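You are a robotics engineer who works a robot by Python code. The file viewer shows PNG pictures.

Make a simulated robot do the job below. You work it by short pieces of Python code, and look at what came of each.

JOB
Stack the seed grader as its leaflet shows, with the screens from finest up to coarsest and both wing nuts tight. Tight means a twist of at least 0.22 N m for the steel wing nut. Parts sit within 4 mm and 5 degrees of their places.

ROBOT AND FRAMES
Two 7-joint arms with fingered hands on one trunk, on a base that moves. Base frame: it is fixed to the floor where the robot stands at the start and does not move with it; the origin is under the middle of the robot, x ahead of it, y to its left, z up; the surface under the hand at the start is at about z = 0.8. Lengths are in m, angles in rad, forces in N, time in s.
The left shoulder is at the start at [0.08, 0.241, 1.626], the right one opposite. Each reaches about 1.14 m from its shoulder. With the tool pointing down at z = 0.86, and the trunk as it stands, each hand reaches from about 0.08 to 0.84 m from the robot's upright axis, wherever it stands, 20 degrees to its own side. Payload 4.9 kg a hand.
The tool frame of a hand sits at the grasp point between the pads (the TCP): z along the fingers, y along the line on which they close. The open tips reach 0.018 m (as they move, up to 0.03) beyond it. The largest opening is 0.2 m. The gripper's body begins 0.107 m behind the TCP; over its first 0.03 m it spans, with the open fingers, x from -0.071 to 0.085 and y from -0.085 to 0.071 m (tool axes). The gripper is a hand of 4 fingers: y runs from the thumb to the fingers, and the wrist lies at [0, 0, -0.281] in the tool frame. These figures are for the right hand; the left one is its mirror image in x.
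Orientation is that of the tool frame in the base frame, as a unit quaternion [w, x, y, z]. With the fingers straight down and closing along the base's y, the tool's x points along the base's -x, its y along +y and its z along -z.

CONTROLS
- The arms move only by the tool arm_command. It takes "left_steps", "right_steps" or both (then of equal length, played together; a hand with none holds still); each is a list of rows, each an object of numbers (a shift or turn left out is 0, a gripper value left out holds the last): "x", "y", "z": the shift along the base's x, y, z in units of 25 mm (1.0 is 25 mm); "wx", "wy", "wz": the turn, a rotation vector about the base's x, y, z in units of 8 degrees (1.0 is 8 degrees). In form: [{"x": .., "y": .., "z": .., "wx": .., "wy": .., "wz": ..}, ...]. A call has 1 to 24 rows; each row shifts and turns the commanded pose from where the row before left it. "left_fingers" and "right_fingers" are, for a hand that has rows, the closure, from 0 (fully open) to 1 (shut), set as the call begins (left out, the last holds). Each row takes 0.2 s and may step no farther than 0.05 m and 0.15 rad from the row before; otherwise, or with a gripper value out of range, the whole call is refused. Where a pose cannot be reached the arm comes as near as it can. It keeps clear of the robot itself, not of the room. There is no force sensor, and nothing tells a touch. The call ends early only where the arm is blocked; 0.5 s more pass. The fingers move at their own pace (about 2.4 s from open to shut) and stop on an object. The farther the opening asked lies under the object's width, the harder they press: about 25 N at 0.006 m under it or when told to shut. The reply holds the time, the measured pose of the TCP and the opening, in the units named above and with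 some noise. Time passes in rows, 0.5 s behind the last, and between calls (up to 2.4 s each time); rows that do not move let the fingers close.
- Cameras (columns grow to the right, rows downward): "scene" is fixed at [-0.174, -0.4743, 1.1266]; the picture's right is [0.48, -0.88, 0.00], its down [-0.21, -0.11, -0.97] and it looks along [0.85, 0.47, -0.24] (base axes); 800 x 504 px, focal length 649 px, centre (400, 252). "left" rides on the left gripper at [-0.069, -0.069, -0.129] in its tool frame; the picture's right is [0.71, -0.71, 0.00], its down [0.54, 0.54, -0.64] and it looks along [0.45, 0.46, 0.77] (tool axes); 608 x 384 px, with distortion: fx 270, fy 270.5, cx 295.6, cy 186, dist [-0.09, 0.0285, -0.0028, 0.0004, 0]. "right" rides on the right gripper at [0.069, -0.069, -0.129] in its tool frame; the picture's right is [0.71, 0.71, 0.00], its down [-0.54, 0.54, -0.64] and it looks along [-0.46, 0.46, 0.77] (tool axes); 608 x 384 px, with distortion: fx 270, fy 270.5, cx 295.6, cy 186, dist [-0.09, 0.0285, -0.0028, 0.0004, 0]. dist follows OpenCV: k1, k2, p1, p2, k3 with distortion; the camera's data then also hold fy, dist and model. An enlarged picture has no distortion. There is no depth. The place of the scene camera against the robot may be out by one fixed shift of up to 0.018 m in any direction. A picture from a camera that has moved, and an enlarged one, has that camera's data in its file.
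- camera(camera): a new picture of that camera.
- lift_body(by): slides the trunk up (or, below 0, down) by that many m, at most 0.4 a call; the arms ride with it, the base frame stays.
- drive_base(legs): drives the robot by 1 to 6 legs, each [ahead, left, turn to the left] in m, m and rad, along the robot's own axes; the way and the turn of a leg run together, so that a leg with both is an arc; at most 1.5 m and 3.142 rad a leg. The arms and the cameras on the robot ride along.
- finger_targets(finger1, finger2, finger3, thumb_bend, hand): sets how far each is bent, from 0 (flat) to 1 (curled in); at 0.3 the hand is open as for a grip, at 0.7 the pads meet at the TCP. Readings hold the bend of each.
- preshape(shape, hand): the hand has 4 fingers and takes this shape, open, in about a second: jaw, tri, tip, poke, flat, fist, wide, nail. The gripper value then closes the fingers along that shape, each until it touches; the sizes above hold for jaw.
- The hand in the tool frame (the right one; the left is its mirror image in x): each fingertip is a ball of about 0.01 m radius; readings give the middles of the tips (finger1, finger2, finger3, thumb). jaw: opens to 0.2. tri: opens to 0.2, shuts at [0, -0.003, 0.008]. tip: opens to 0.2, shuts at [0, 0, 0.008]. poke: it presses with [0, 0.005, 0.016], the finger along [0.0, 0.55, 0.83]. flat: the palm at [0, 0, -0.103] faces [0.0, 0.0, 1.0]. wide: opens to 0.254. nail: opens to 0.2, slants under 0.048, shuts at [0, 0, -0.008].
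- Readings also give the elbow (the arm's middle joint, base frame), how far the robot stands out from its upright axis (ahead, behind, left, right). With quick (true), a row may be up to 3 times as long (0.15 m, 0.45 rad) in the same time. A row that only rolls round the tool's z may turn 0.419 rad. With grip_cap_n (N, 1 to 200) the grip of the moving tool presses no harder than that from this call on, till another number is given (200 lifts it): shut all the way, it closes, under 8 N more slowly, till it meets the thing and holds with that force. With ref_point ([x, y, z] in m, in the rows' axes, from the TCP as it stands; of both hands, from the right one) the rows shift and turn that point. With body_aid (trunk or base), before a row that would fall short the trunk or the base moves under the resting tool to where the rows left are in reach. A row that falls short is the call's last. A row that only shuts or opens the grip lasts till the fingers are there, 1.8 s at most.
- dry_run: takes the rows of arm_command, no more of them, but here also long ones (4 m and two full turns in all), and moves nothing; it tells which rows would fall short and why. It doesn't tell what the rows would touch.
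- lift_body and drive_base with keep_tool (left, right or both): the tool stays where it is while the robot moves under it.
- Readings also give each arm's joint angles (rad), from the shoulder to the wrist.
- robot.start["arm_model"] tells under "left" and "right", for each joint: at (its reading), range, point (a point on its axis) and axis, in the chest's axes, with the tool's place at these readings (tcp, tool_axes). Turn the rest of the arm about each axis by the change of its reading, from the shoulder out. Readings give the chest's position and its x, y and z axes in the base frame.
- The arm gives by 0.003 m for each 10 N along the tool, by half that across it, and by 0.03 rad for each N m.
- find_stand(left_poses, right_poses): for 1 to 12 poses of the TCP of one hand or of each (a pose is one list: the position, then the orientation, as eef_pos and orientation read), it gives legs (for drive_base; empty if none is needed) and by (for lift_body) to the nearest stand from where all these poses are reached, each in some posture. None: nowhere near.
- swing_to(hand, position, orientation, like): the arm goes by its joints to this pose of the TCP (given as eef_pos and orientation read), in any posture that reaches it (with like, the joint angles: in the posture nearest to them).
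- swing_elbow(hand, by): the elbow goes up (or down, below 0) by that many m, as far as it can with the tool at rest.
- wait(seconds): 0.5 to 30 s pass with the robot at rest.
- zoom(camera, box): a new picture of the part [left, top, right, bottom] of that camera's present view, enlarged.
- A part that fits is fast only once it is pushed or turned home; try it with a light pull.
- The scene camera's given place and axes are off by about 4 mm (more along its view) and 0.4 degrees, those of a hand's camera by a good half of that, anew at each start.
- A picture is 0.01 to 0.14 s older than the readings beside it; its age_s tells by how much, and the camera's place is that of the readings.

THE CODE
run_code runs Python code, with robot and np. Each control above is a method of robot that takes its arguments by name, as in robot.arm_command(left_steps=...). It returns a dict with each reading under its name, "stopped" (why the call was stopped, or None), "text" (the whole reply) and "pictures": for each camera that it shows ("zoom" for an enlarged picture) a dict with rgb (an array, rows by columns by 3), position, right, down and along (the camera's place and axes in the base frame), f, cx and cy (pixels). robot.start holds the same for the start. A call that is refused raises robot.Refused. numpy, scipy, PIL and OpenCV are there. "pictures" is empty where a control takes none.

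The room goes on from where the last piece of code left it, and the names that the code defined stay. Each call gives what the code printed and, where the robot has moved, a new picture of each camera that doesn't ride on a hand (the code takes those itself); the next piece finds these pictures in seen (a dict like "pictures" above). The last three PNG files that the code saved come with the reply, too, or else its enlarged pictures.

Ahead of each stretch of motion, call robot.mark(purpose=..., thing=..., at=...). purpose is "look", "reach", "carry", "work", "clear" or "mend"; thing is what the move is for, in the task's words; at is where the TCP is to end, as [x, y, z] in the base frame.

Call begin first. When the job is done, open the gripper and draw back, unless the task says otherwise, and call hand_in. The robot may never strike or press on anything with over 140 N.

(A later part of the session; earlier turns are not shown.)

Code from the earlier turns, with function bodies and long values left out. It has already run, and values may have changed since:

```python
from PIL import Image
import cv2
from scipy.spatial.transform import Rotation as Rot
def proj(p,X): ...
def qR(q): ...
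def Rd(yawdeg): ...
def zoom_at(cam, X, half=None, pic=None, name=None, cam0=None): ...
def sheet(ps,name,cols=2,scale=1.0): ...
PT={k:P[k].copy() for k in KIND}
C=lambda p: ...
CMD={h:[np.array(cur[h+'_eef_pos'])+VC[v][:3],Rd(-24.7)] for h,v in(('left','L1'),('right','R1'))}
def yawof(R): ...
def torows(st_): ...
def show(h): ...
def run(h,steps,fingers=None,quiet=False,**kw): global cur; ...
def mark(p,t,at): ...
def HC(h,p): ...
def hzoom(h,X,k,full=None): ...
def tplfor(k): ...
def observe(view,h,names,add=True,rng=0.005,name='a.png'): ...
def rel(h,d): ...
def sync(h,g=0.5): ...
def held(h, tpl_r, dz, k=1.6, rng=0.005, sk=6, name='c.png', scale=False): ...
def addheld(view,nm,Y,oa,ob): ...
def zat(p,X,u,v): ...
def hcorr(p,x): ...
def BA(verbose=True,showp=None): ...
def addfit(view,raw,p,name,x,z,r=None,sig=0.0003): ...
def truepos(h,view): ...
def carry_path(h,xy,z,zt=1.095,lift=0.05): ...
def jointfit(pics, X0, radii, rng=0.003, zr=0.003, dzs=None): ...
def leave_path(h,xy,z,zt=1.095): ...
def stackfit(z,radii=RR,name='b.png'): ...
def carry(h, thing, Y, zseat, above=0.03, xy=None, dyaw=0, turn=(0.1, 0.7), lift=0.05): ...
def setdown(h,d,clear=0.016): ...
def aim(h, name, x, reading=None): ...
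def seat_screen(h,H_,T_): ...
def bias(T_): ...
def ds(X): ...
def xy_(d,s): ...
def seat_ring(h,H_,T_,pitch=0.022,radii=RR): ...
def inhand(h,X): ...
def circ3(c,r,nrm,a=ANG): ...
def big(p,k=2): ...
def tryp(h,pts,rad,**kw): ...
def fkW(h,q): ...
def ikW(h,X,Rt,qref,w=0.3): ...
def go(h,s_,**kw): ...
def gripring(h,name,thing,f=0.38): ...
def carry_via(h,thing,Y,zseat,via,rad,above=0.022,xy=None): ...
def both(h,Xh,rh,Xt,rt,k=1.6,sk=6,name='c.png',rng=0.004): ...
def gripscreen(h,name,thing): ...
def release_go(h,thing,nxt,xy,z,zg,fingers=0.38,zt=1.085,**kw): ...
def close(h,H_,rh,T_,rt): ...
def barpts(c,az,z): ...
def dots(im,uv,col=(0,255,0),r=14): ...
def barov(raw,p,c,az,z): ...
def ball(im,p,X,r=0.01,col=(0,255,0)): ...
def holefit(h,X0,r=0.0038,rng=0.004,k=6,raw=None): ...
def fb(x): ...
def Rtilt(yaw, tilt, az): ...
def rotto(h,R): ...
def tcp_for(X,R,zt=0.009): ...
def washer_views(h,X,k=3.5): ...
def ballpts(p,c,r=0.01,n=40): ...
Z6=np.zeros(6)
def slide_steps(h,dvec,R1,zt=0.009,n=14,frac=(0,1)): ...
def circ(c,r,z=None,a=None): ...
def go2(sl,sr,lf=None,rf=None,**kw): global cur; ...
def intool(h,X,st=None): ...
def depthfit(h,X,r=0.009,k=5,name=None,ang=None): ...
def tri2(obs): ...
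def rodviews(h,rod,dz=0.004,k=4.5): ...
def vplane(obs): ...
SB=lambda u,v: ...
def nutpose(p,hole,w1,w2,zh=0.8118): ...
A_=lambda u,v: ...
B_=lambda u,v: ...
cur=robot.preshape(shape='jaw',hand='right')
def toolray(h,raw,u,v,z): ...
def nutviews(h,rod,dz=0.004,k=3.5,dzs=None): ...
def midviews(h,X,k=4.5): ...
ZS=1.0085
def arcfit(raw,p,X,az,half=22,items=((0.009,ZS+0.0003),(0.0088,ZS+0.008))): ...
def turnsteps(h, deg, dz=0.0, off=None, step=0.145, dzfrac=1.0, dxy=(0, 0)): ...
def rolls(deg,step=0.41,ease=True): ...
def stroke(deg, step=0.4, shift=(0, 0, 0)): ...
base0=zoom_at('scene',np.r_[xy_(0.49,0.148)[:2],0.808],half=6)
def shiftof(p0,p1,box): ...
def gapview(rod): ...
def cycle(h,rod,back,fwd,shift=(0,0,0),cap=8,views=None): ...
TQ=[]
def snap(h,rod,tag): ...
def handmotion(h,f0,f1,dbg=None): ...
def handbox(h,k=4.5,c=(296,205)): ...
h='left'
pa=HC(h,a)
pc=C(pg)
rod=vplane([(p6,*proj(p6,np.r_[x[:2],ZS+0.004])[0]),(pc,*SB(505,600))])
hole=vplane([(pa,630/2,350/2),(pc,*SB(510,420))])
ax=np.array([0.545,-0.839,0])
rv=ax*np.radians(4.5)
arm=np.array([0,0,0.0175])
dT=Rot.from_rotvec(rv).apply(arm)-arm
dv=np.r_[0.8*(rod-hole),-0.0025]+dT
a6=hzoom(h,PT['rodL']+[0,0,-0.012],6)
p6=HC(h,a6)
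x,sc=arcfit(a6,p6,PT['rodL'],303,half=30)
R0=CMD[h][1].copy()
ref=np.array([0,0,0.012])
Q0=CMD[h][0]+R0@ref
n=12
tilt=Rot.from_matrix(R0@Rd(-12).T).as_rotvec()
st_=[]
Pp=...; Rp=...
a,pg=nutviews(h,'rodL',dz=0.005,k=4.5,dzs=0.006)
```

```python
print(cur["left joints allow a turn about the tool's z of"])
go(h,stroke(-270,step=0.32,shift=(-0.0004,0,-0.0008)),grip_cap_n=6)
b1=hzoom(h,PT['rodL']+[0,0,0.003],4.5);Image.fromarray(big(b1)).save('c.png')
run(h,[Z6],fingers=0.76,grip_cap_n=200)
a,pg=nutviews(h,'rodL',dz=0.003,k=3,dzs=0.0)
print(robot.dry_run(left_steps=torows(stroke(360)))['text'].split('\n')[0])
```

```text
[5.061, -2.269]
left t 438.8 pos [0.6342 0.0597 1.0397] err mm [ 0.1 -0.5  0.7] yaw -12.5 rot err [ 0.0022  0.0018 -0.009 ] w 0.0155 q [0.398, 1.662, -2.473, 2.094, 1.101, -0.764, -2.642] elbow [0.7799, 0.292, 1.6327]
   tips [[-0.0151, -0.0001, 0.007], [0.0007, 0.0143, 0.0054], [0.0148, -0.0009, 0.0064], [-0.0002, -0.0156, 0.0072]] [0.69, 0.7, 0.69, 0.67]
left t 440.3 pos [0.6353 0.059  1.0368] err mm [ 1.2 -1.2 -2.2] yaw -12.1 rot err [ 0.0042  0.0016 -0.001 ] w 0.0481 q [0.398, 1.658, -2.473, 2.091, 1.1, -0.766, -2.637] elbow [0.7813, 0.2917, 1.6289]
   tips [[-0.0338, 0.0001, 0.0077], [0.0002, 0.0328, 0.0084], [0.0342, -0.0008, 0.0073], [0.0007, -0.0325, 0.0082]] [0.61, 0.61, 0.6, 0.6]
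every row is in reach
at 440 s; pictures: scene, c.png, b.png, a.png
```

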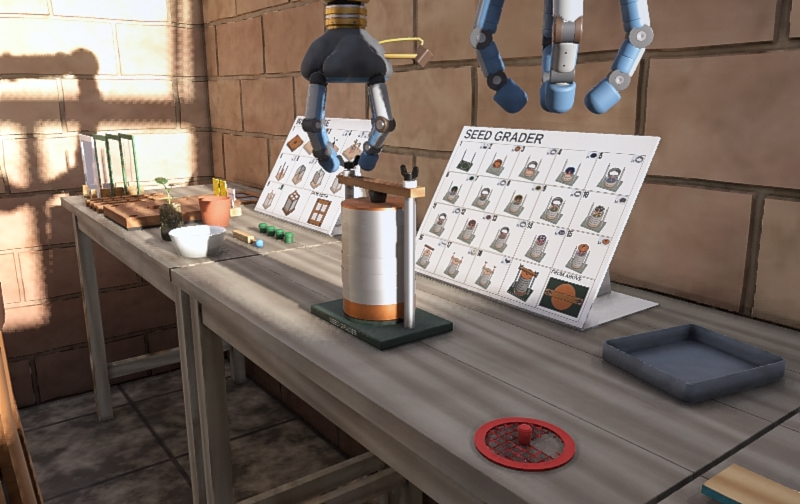

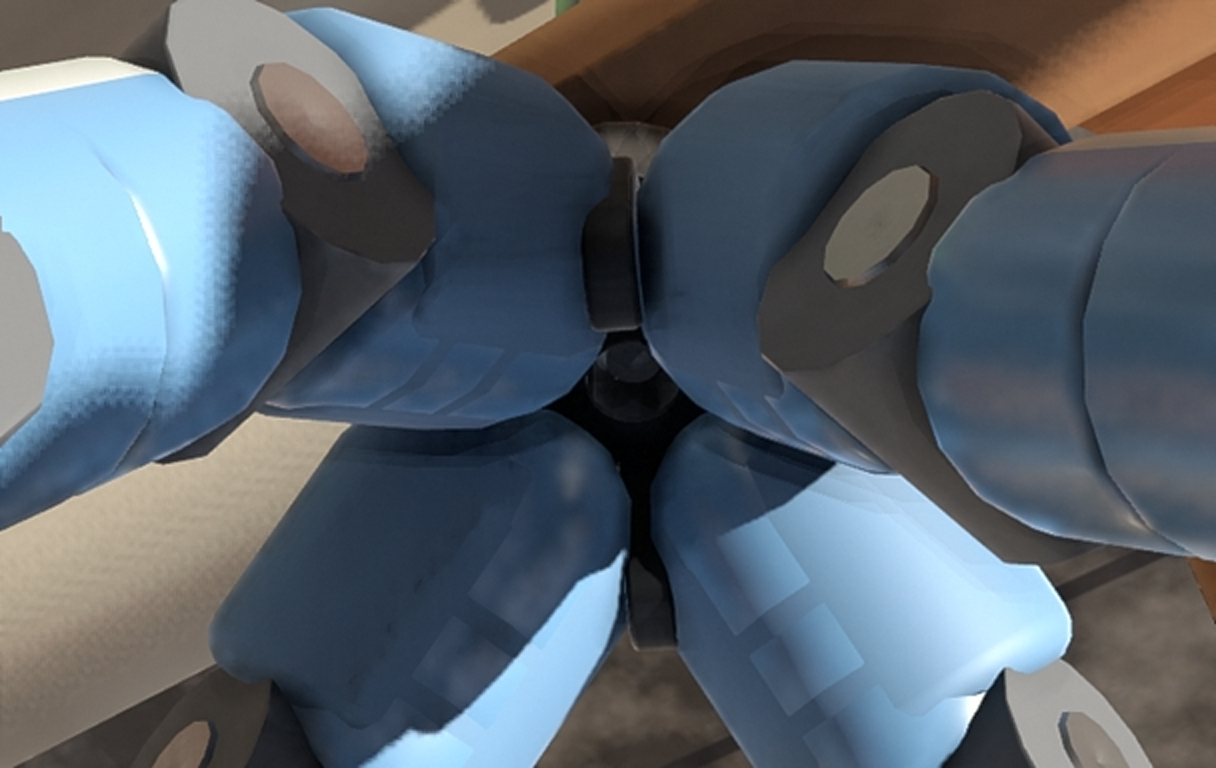

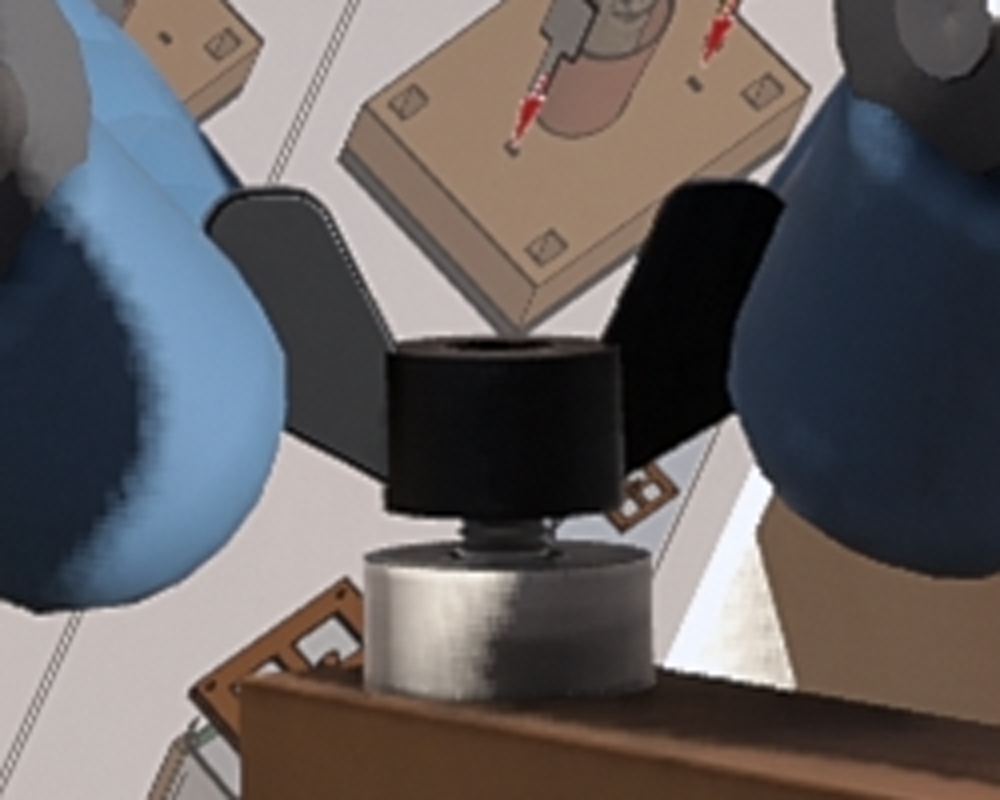

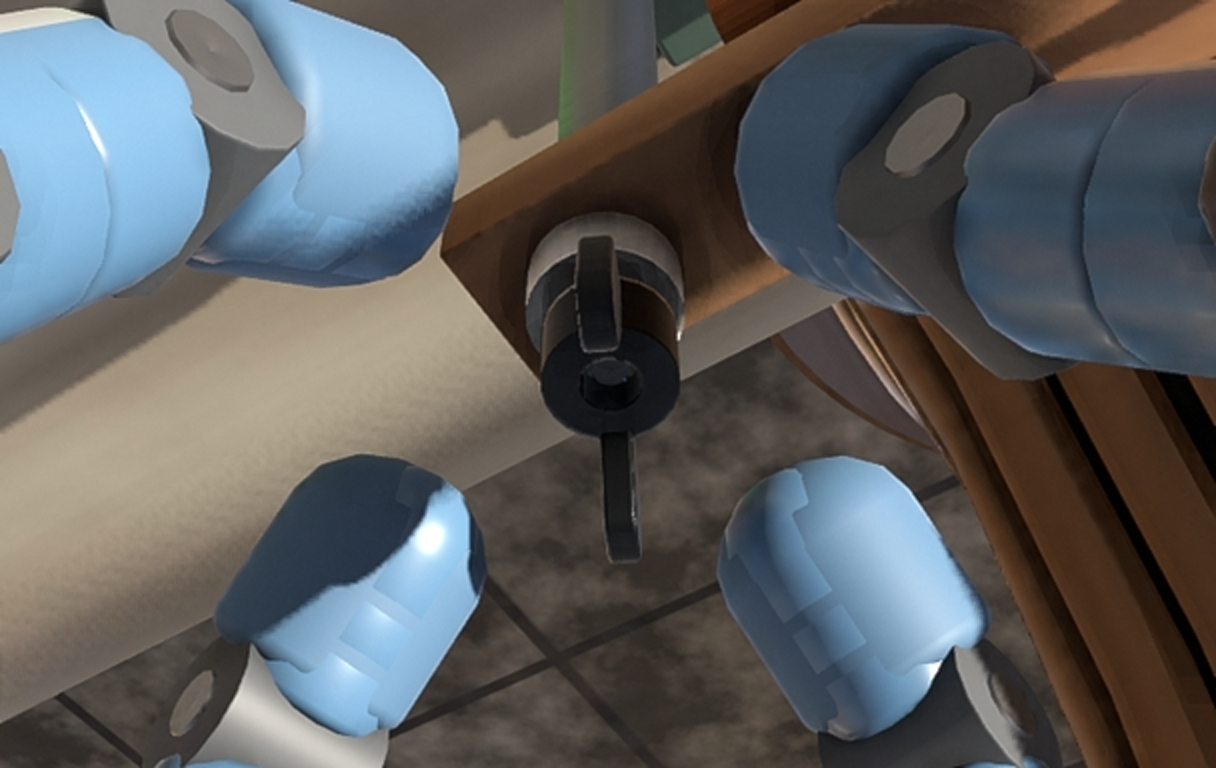

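```python
V=[gapview('rodL')]
mark('work','wing nut',rel(h,[0,0,-0.001]))
for i in range(2):
    go(h,stroke(360,shift=(0,0,-0.0005)),quiet=True)
    run(h,[Z6],fingers=1.0,grip_cap_n=8,quiet=True)
    go(h,stroke(-360,step=0.34))
    run(h,[Z6],fingers=0.76,grip_cap_n=200,quiet=True);V.append(gapview('rodL'))
sheet(V,'b.png',cols=3,scale=0.75)
a=hzoom(h,PT['rodL']+[0,0,0.003],3);Image.fromarray(big(a)).save('a.png')
print('base',shiftof(base0,zoom_at('scene',np.r_[xy_(0.49,0.148)[:2],0.808],half=6),(60,60,460,300)))
```

```text
left t 451.0 pos [0.634  0.0592 1.0358] err mm [-0.1 -1.  -2.7] yaw -12.3 rot err [-0.0016  0.0042 -0.005 ] w 0.0119 q [0.401, 1.649, -2.473, 2.087, 1.091, -0.764, -2.641] elbow [0.7805, 0.2911, 1.6317]
   tips [[-0.0136, 0.0003, 0.0079], [-0.0009, 0.0138, 0.0086], [0.0157, -0.0004, 0.0079], [-0.0002, -0.015, 0.007]] [0.69, 0.68, 0.68, 0.67]
left t 462.7 pos [0.6348 0.059  1.0365] err mm [ 0.7 -1.2 -1.5] yaw -12.1 rot err [ 0.0018 -0.0022 -0.001 ] w 0.0091 q [0.405, 1.646, -2.471, 2.089, 1.084, -0.773, -2.634] elbow [0.7827, 0.2938, 1.6272]
   tips [[-0.0143, 0.0002, 0.0076], [-0.0014, 0.0144, 0.0088], [0.015, -0.0009, 0.008], [-0.0006, -0.0149, 0.0076]] [0.68, 0.68, 0.68, 0.68]
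base ((0.20113885333742587, 0.07376331275960979), 1.0510986188252767)
at 464 s; pictures: scene, b.png, a.png
```

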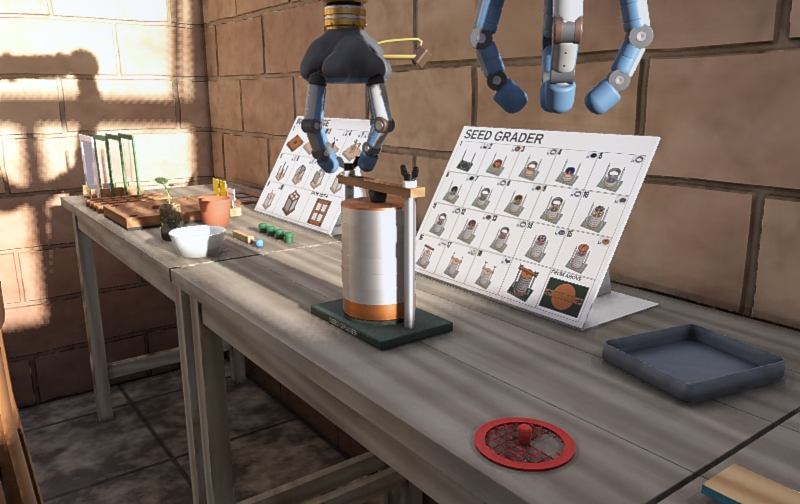

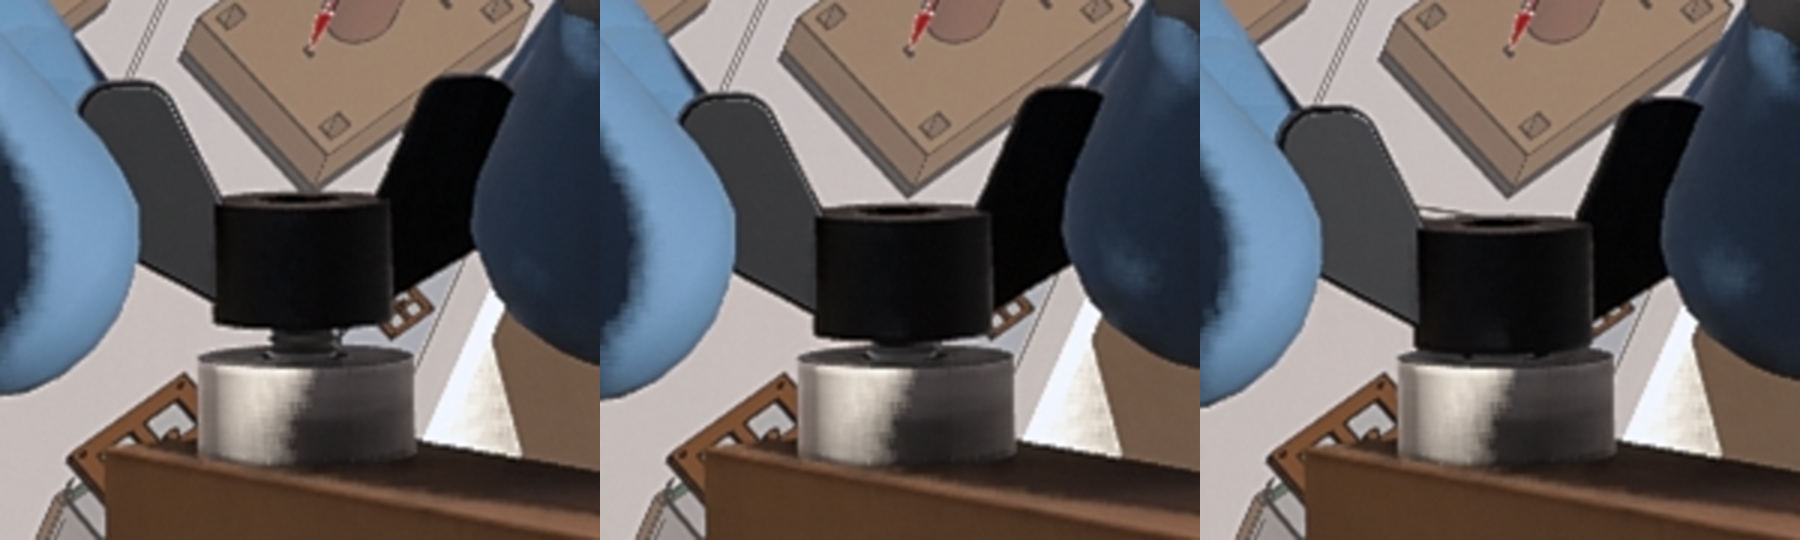

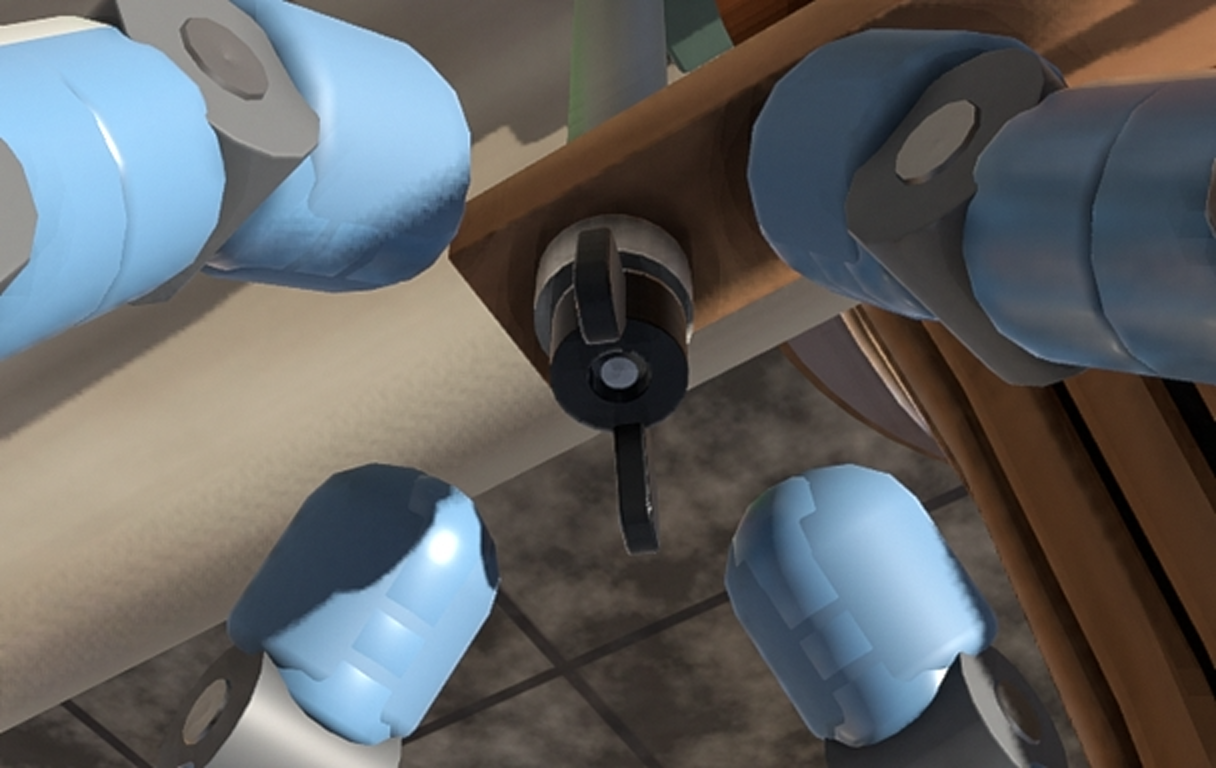

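```python
go(h,stroke(270),quiet=True)
run(h,[Z6],fingers=1.0,grip_cap_n=8,quiet=True)
go(h,stroke(-270,step=0.34),quiet=True)
run(h,[Z6],fingers=0.76,grip_cap_n=200,quiet=True);Image.fromarray(gapview('rodL')).save('b.png')
go(h,stroke(360,shift=(0,0,-0.0005)),quiet=True)
run(h,[Z6],fingers=1.0,grip_cap_n=20,quiet=True)
go(h,stroke(-140,step=0.28))
d=snap(h,'rodL','L140');Image.fromarray(big(d['z'])).save('a.png')
```

```text
left t 482.5 pos [0.6339 0.0573 1.0393] err mm [-0.2 -2.9  1.8] yaw -152.0 rot err [ 0.0005 -0.0019  0.0003] w 0.011 q [0.986, 0.88, -1.976, 2.089, 0.785, -1.62, 0.578] elbow [0.6407, 0.4757, 1.3279]
   tips [[-0.0091, -0.004, 0.0048], [0.0013, 0.0085, 0.0047], [0.011, 0.0007, 0.0047], [-0.0002, -0.0082, 0.0037]] [0.71, 0.71, 0.71, 0.67]
L140 yawcmd -152.0 rot err [ 0.0005 -0.0019  0.0003] lat [ 4.  -1.3  0.7 -0.2] rad [ 9.1  8.5 11.   8.2] z [4.8 4.7 4.7 3.7] base [0.22 0.05]
at 482 s; pictures: scene, b.png, a.png
```

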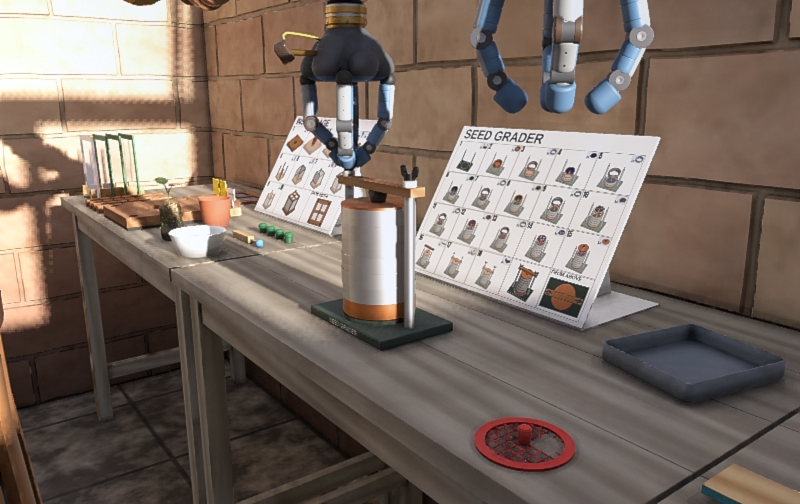

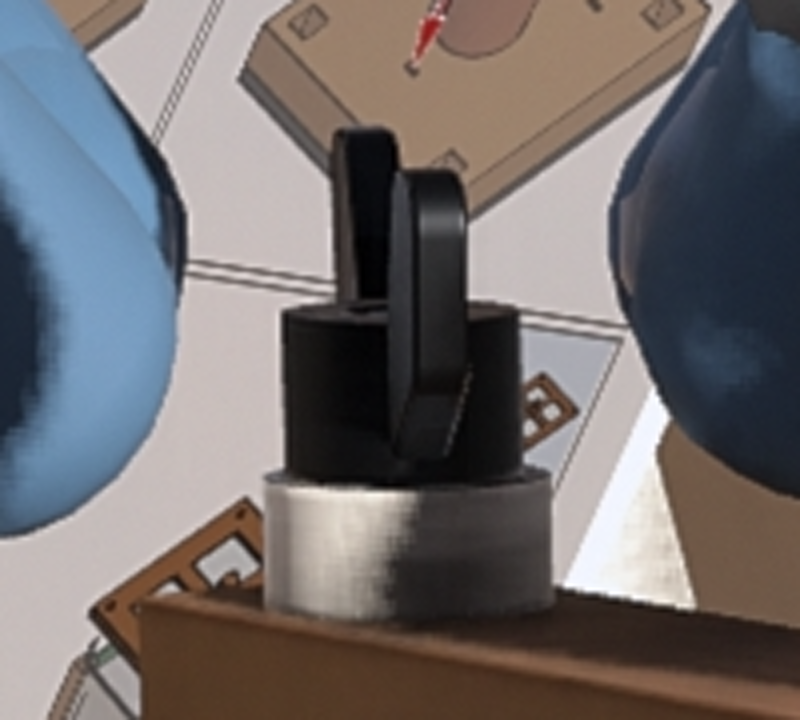

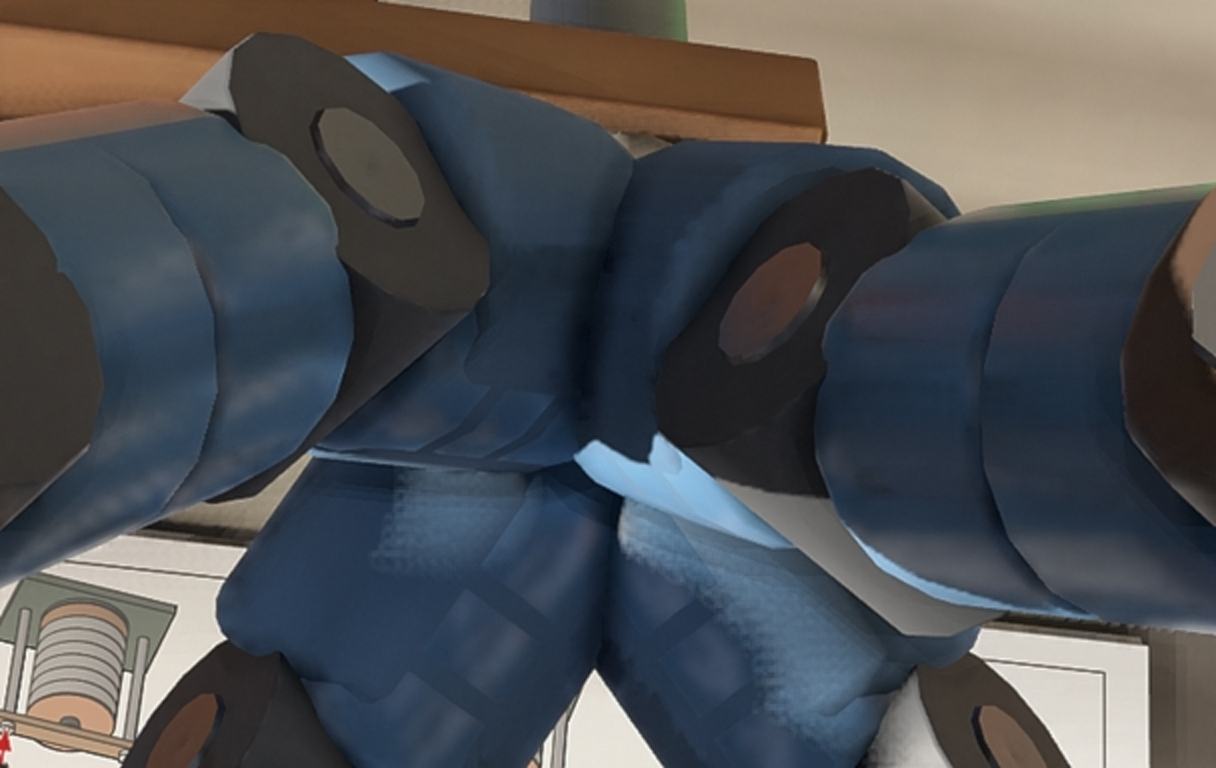

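```python
Image.fromarray(big(np.asarray(d['sc']['rgb'])[152:352,275:525],4)).save('c.png')
dl=d;mark('mend','wing nut',rel(h,[0,0,-0.003]))
run(h,[Z6],fingers=0.78,grip_cap_n=200)
d=snap(h,'rodL','Lopen140');handmotion(h,dl['full'],d['full'])
Image.fromarray(big(d['z'])).save('a.png');Image.fromarray(gapview('rodL')).save('b.png')
```

```text
left t 483.6 pos [0.6337 0.0602 1.0358] err mm [-0.4 -0.  -1.7] yaw -152.0 rot err [0.0034 0.0029 0.0003] w 0.0434 q [0.988, 0.88, -1.981, 2.084, 0.784, -1.618, 0.574] elbow [0.6355, 0.4763, 1.3292]
   tips [[-0.0319, 0.0007, 0.0074], [-0.0004, 0.0313, 0.0084], [0.0312, -0.0009, 0.0077], [-0.0004, -0.0323, 0.0084]] [0.61, 0.61, 0.61, 0.61]
Lopen140 yawcmd -152.0 rot err [0.0034 0.0029 0.0003] lat [-0.7  0.4 -0.9 -0.4] rad [31.9 31.3 31.2 32.3] z [7.4 8.4 7.7 8.4] base [0.17 0.05]
shift mm [ 1.59  2.01 -2.75] turn mrad [ 4.03  3.35 -0.8 ] +-0.18 inliers 43/56 => 0.03 N m
at 484 s; pictures: scene, c.png, a.png, b.png
```

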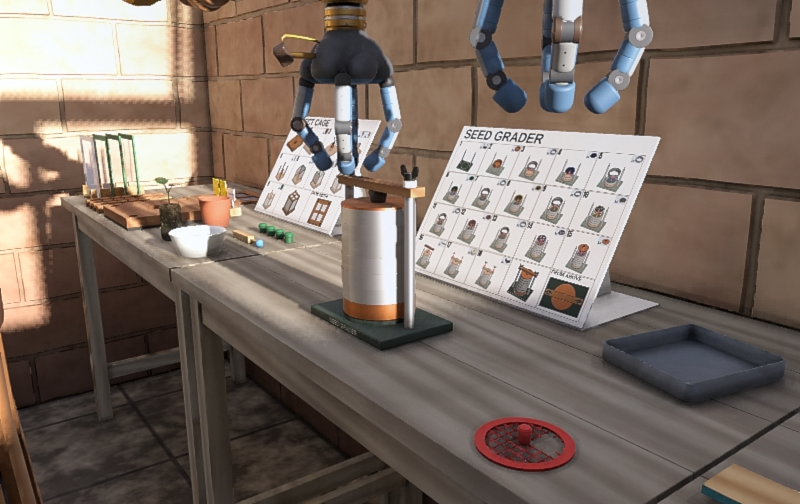

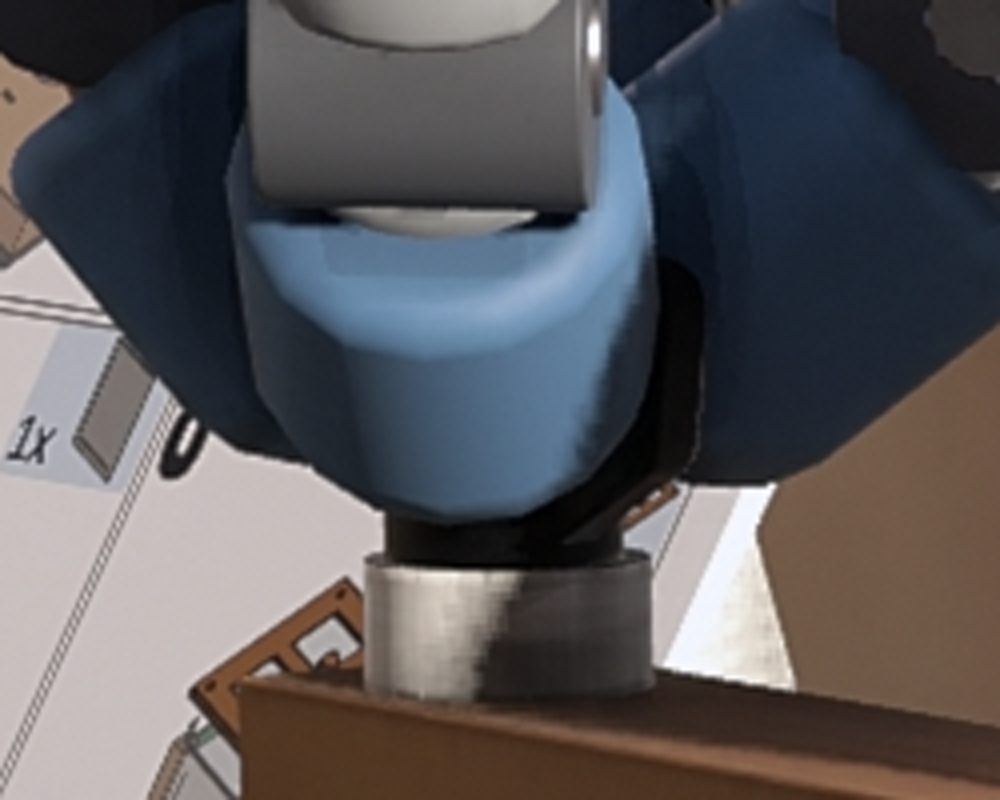

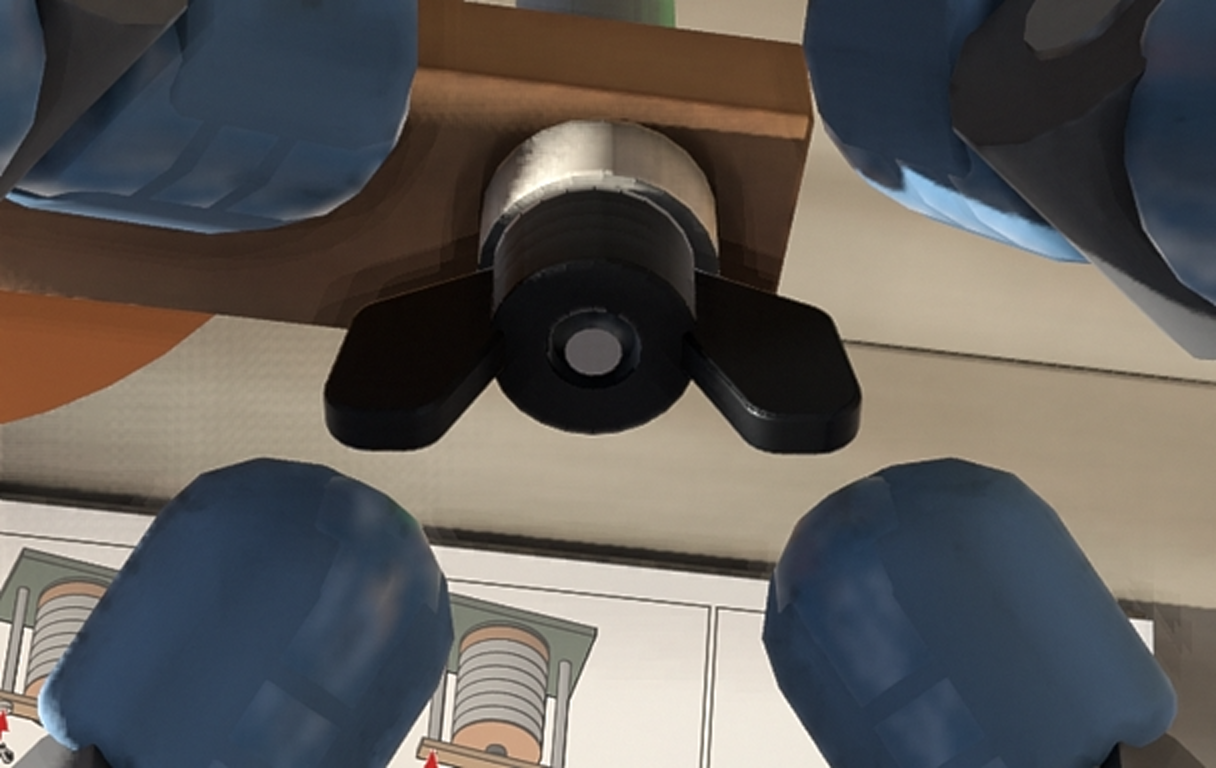

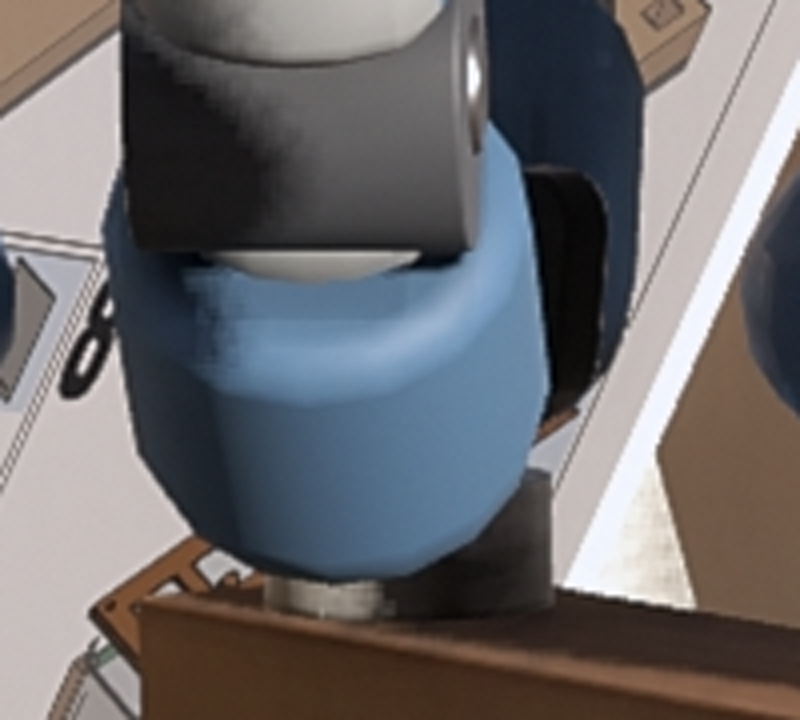

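```python
for d in TQ:
    st=d['st']
    for h in ('left','right'):
        if np.linalg.norm(np.array(st[h+'_eef_pos'])-d['P'])<0.01:
            tp=np.array(st[h+'_fingertips'])
            print(h,d['tag'],'cmd',np.round(d['P'],4),'read',st[h+'_eef_pos'],'yaw %.0f'%yawof(d['R']),'rad',np.round(np.linalg.norm(tp[:,:2],axis=1)*1000,1),'z',np.round(tp[:,2]*1000,1),'tipz world',np.round(st[h+'_eef_pos'][2]-tp[:,2].mean(),4))
print(PT['rodL'],PT['rodR'])
s0=snap('left','rodL','before regrip')
Image.fromarray(np.asarray(s0['z']['rgb']).astype(np.uint8)).save('a.png')
Image.fromarray(np.asarray(s0['sc']['rgb']).astype(np.uint8)).save('b.png')
```

```text
right 240 cmd [ 0.569  -0.0758  1.0349] read [0.5697, -0.0744, 1.0312] yaw -77 rad [14.6 14.3 14.5 12.5] z [8.  8.5 6.4 6.2] tipz world 1.0239
right 265 cmd [ 0.569  -0.0758  1.0349] read [0.5697, -0.0748, 1.0314] yaw -102 rad [14.6 14.1 13.2 13.7] z [8.  8.  7.1 7.4] tipz world 1.0238
right 290 cmd [ 0.569  -0.0758  1.0349] read [0.5694, -0.0747, 1.0315] yaw -127 rad [14.6 14.1 13.2 13.7] z [8.  8.  7.1 7.4] tipz world 1.0239
right 315 cmd [ 0.569  -0.0758  1.0349] read [0.5692, -0.0749, 1.0331] yaw -152 rad [14.6 14.1 13.2 13.7] z [8.  8.  7.1 7.4] tipz world 1.0255
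right 340 cmd [ 0.569  -0.0758  1.0349] read [0.5694, -0.0749, 1.033] yaw -177 rad [15.3 12.7 13.2 14. ] z [7.5 7.6 7.1 7.6] tipz world 1.0256
right 365 cmd [ 0.569  -0.0758  1.0349] read [0.5706, -0.0749, 1.0333] yaw 158 rad [15.3 14.2 14.4 14. ] z [7.5 6.6 7.7 7.6] tipz world 1.026
right 390 cmd [ 0.569  -0.0758  1.0349] read [0.5705, -0.0746, 1.0334] yaw 133 rad [14.7 12.9 13.3 14. ] z [8.2 6.9 6.6 7.6] tipz world 1.0261
right open390 cmd [ 0.569  -0.0758  1.0349] read [0.5702, -0.0758, 1.0339] yaw 133 rad [36.  33.4 33.9 34.9] z [7.6 8.5 7.7 8.1] tipz world 1.0259
right back cmd [ 0.569  -0.0758  1.0349] read [0.5704, -0.076, 1.0337] yaw -28 rad [34.  33.4 33.9 34.9] z [7.8 8.5 7.7 8.1] tipz world 1.0257
right 30 cmd [ 0.569  -0.0758  1.0349] read [0.5696, -0.0761, 1.0326] yaw -58 rad [12.6 14.2 14.9 13.2] z [6.8 7.8 5.4 7.5] tipz world 1.0257
right 50 cmd [ 0.569  -0.0758  1.0349] read [0.5707, -0.0763, 1.0328] yaw -78 rad [12.6 14.8 13.8 13.2] z [6.8 7.8 5.8 7.5] tipz world 1.0258
right 75 cmd [ 0.569  -0.0758  1.0349] read [0.5704, -0.0761, 1.0329] yaw -103 rad [12.6 13.7 14.1 13.2] z [6.8 7.9 6.3 7.5] tipz world 1.0258
right open75 cmd [ 0.569  -0.0758  1.0349] read [0.5712, -0.0758, 1.035] yaw -103 rad [36.2 34.8 36.2 35.8] z [8.9 7.5 9.  7.8] tipz world 1.0267
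left L140 cmd [0.6341 0.0602 1.0375] read [0.6339, 0.0573, 1.0393] yaw -152 rad [ 9.9  8.6 11.   8.2] z [4.8 4.7 4.7 3.7] tipz world 1.0348
left Lopen140 cmd [0.6341 0.0602 1.0375] read [0.6337, 0.0602, 1.0358] yaw -152 rad [31.9 31.3 31.2 32.3] z [7.4 8.4 7.7 8.4] tipz world 1.0278
[0.6344 0.059  1.0267] [ 0.5717 -0.0745  1.0268]
before regrip yawcmd -152.0 rot err [0.0034 0.0029 0.0003] lat [-0.7  0.4 -0.9 -0.4] rad [31.9 31.3 31.2 32.3] z [7.4 8.4 7.7 8.4] base [0.18 0.03]
at 484 s; pictures: a.png, b.png
```

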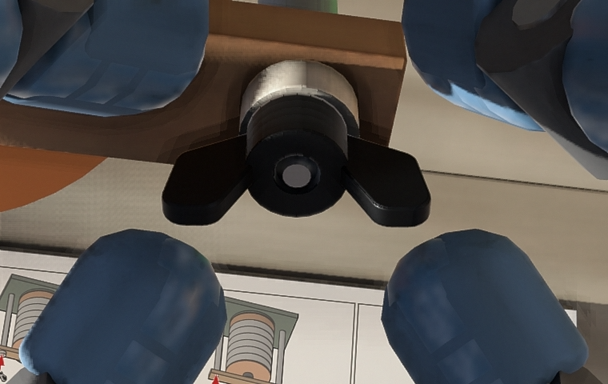

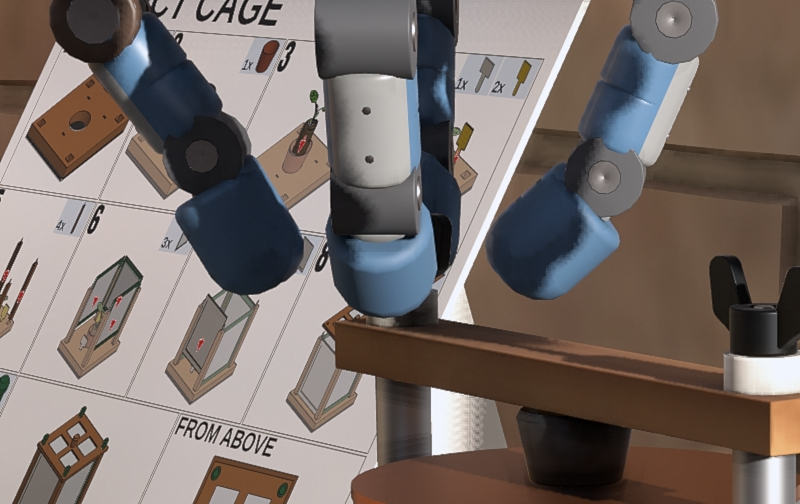

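```python
h='left'
mark('reach','left wing nut',[0.6344,0.0596,1.0345])
go(h,[np.r_[0.0003,-0.0006,-0.003,0,0,0]],quiet=True)
run(h,[Z6],fingers=1.0,grip_cap_n=15)
g0=snap(h,'rodL','Lgrip')
Image.fromarray(np.asarray(g0['z']['rgb']).astype(np.uint8)).save('a.png')
Image.fromarray(np.asarray(g0['sc']['rgb']).astype(np.uint8)).save('b.png')
```

```text
left t 485.9 pos [0.6345 0.0601 1.0333] err mm [ 0.1  0.5 -1.2] yaw -152.0 rot err [0.0034 0.0029 0.0003] w 0.0076 q [0.988, 0.876, -1.984, 2.077, 0.78, -1.614, 0.572] elbow [0.6356, 0.4757, 1.3286]
   tips [[-0.0164, -0.0005, 0.0079], [0.0001, 0.0144, 0.0079], [0.0139, 0.0012, 0.0083], [-0.0001, -0.0137, 0.0091]] [0.68, 0.68, 0.68, 0.69]
Lgrip yawcmd -152.0 rot err [0.0034 0.0029 0.0003] lat [ 0.5 -0.1  1.2 -0.1] rad [16.4 14.4 13.9 13.7] z [7.9 7.9 8.3 9.1] base [0.16 0.07]
at 486 s; pictures: scene, a.png, b.png
```

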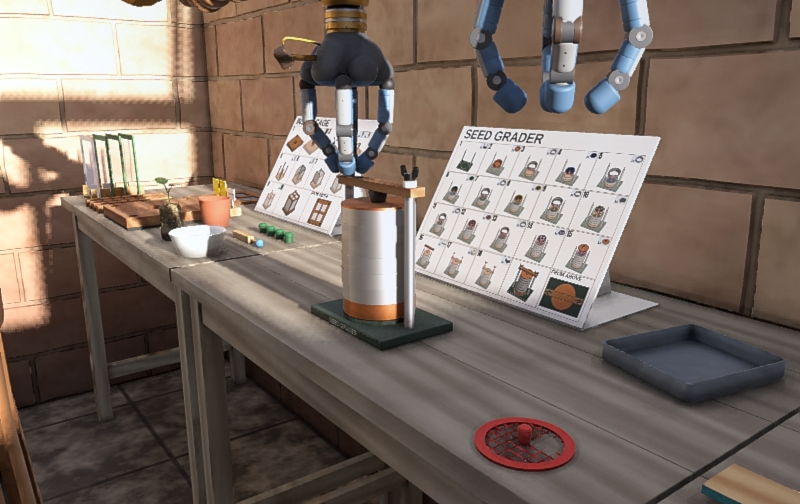

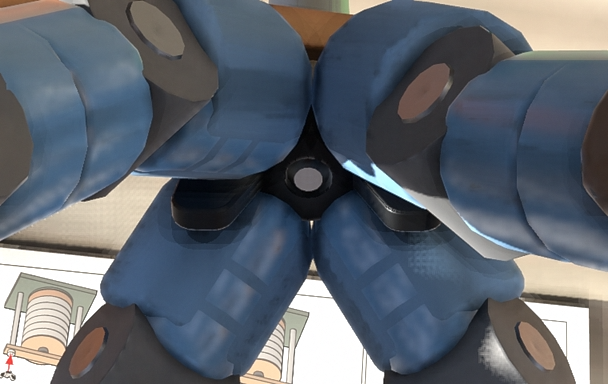

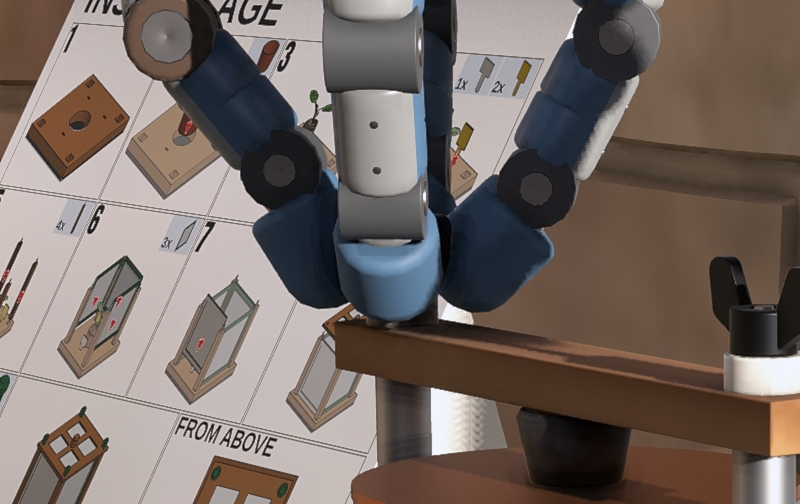

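```python
mark('work','left wing nut',[0.6344,0.0596,1.0345])
go(h,stroke(-60,step=0.25),quiet=True)
g1=snap(h,'rodL','L60')
Image.fromarray(np.asarray(g1['z']['rgb']).astype(np.uint8)).save('a.png')
Image.fromarray(np.asarray(g1['sc']['rgb']).astype(np.uint8)).save('b.png')
show(h)
```

```text
L60 yawcmd 148.0 rot err [0.003  0.0033 0.0093] lat [-1.6 -3.   0.6  0.1] rad [13.1 14.4 15.4 12.7] z [7.2 8.4 9.1 7.3] base [0.17 0.07]
left t 487.6 pos [0.6332 0.061  1.0329] err mm [-1.2  1.4 -1.6] yaw 148.5 rot err [0.003  0.0033 0.0093] w 0.0079 q [0.848, 1.117, -2.089, 2.08, 0.916, -1.393, -0.276] elbow [0.707, 0.4588, 1.4119]
   tips [[-0.0131, 0.0016, 0.0072], [0.003, 0.0144, 0.0084], [0.0154, 0.0006, 0.0091], [0.0001, -0.0127, 0.0073]] [0.7, 0.68, 0.68, 0.69]
at 488 s; pictures: scene, a.png, b.png
```

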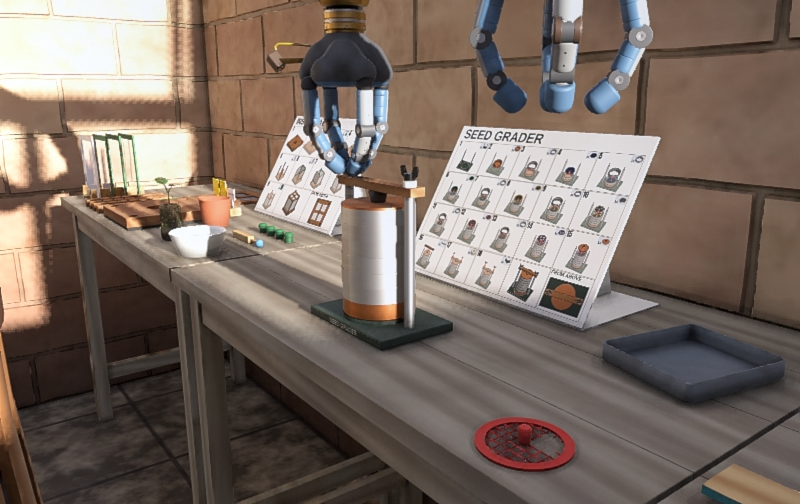

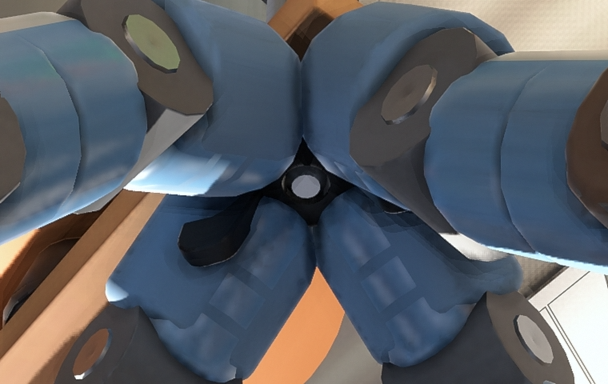

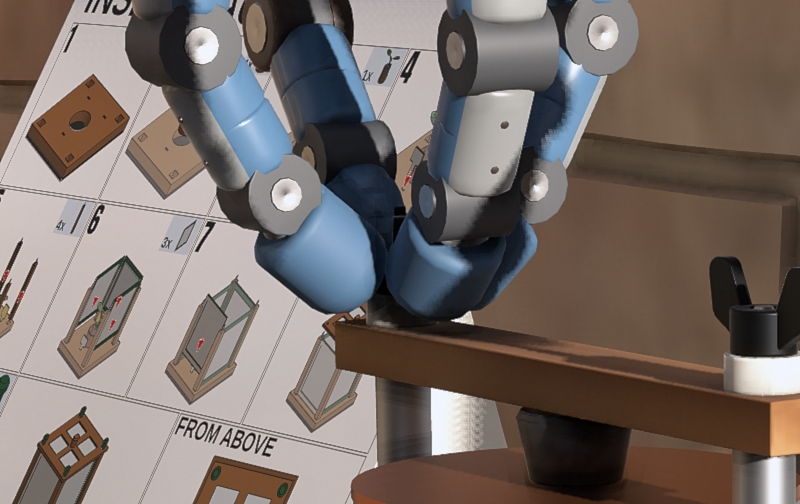

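```python
tags=['290','390','30','50','75','L60']
ims=[]
for t in tags:
    d=[x for x in TQ if x['tag']==t or str(x['tag'])==t][-1]
    im=np.asarray(d['z']['rgb']).astype(np.float32)
    im=(255*(im/255)**0.6).astype(np.uint8).copy()
    cv2.putText(im,t,(10,30),0,1,(255,255,0),2)
    ims.append(im)
    hh='left' if t.startswith('L') else 'right'
    tp=np.array(d['st'][hh+'_fingertips']);sg=1 if hh=='right' else -1
    ideal=np.array([[sg,0],[0,1],[-sg,0],[0,-1]])
    lat=ideal[:,0]*tp[:,1]-ideal[:,1]*tp[:,0]
    e=Rot.from_matrix(qR(d['st'][hh+'_orientation'])@d['R'].T).as_rotvec()
    print(t,np.round(lat*1000,1),np.round(e,4))
Image.fromarray(np.vstack([np.hstack(ims[0:2]),np.hstack(ims[2:4]),np.hstack(ims[4:6])])).save('a.png')
```

```text
290 [-0.6 -0.4  0.   0. ] [ 0.0018 -0.0036 -0.0076]
390 [-2.  -1.  -2.2  0.1] [-0.      0.      0.0021]
30 [-3.3 -3.1 -5.5  0.6] [-0.0018  0.001  -0.0009]
50 [-3.3 -2.1 -4.3  0.6] [0.0035 0.0075 0.0088]
75 [-3.3 -0.6 -4.9  0.6] [ 0.0041 -0.0019  0.0143]
L60 [-1.6 -3.   0.6  0.1] [0.003  0.0033 0.0093]
at 488 s; pictures: a.png
```

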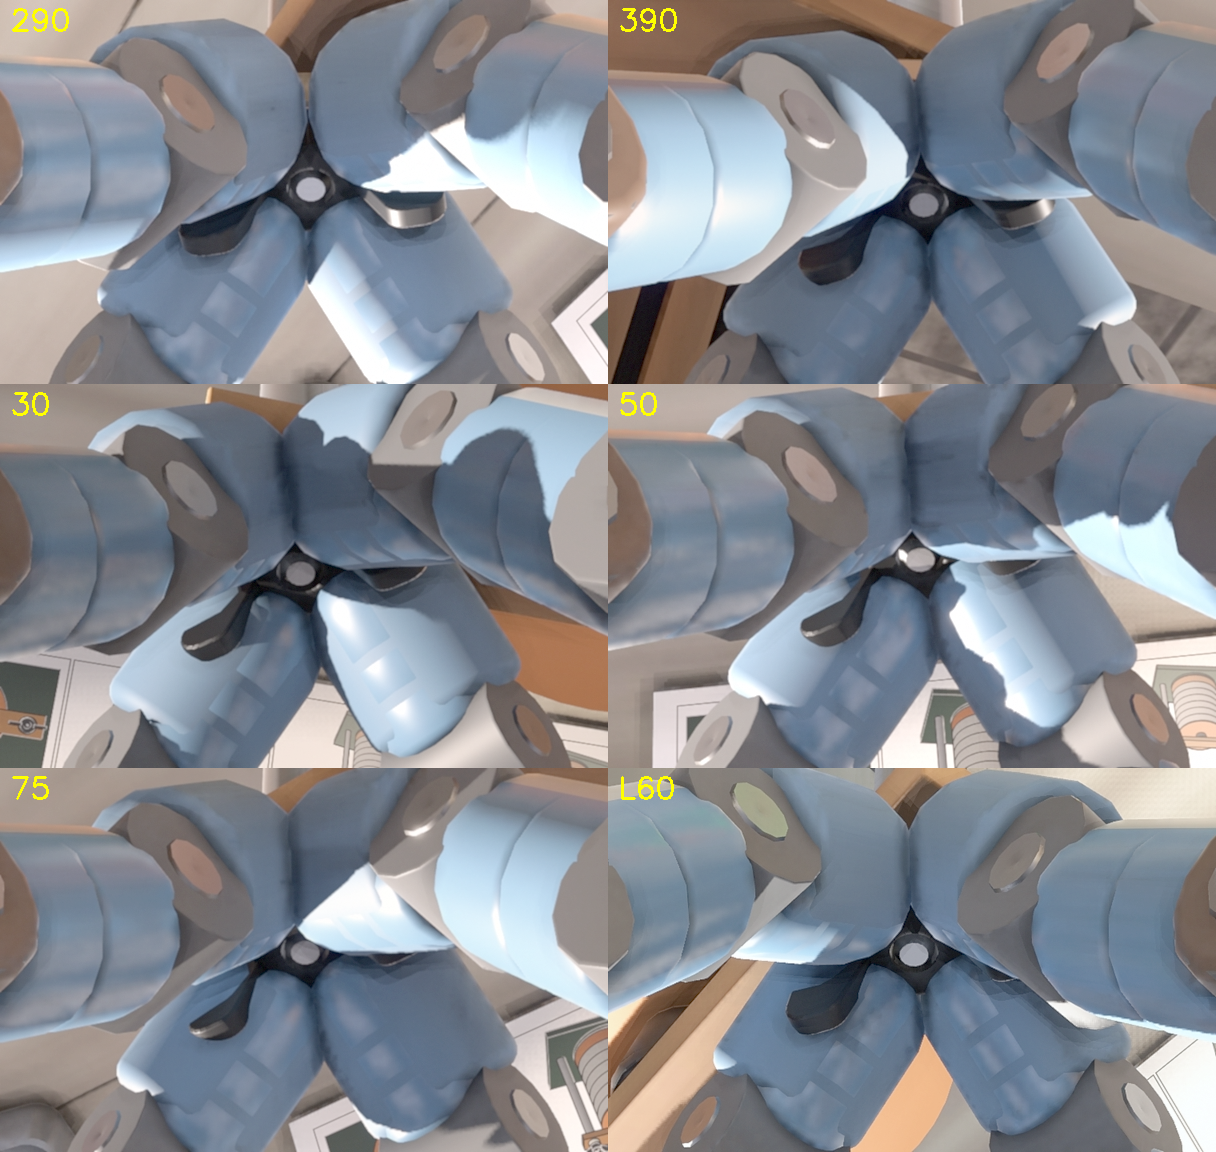

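```python
go(h,stroke(-30,step=0.15),quiet=True)
g2=snap(h,'rodL','L90')
def gam(p,g=0.6): return (255*(np.asarray(p['rgb']).astype(np.float32)/255)**g).astype(np.uint8)
Image.fromarray(np.hstack([gam(g1['z']),gam(g2['z'])])).save('a.png')
Image.fromarray(np.asarray(g2['sc']['rgb']).astype(np.uint8)).save('b.png')
show(h)
```

```text
L90 yawcmd 118.0 rot err [0.0072 0.0003 0.0116] lat [-2.4 -8.  -2.3  0.1] rad [10.2 14.  16.6 11.1] z [ 4.7  6.5 10.   8.1] base [ 1.19 -0.94]
left t 488.9 pos [0.6348 0.0616 1.0323] err mm [ 0.4  2.  -2.2] yaw 118.7 rot err [0.0072 0.0003 0.0116] w 0.0069 q [0.77, 1.236, -2.15, 2.08, 0.969, -1.283, -0.705] elbow [0.7355, 0.4382, 1.4581]
   tips [[-0.0102, 0.0024, 0.0047], [0.008, 0.014, 0.0065], [0.0166, -0.0023, 0.01], [0.0001, -0.0111, 0.0081]] [0.71, 0.69, 0.67, 0.69]
at 489 s; pictures: scene, a.png, b.png
```

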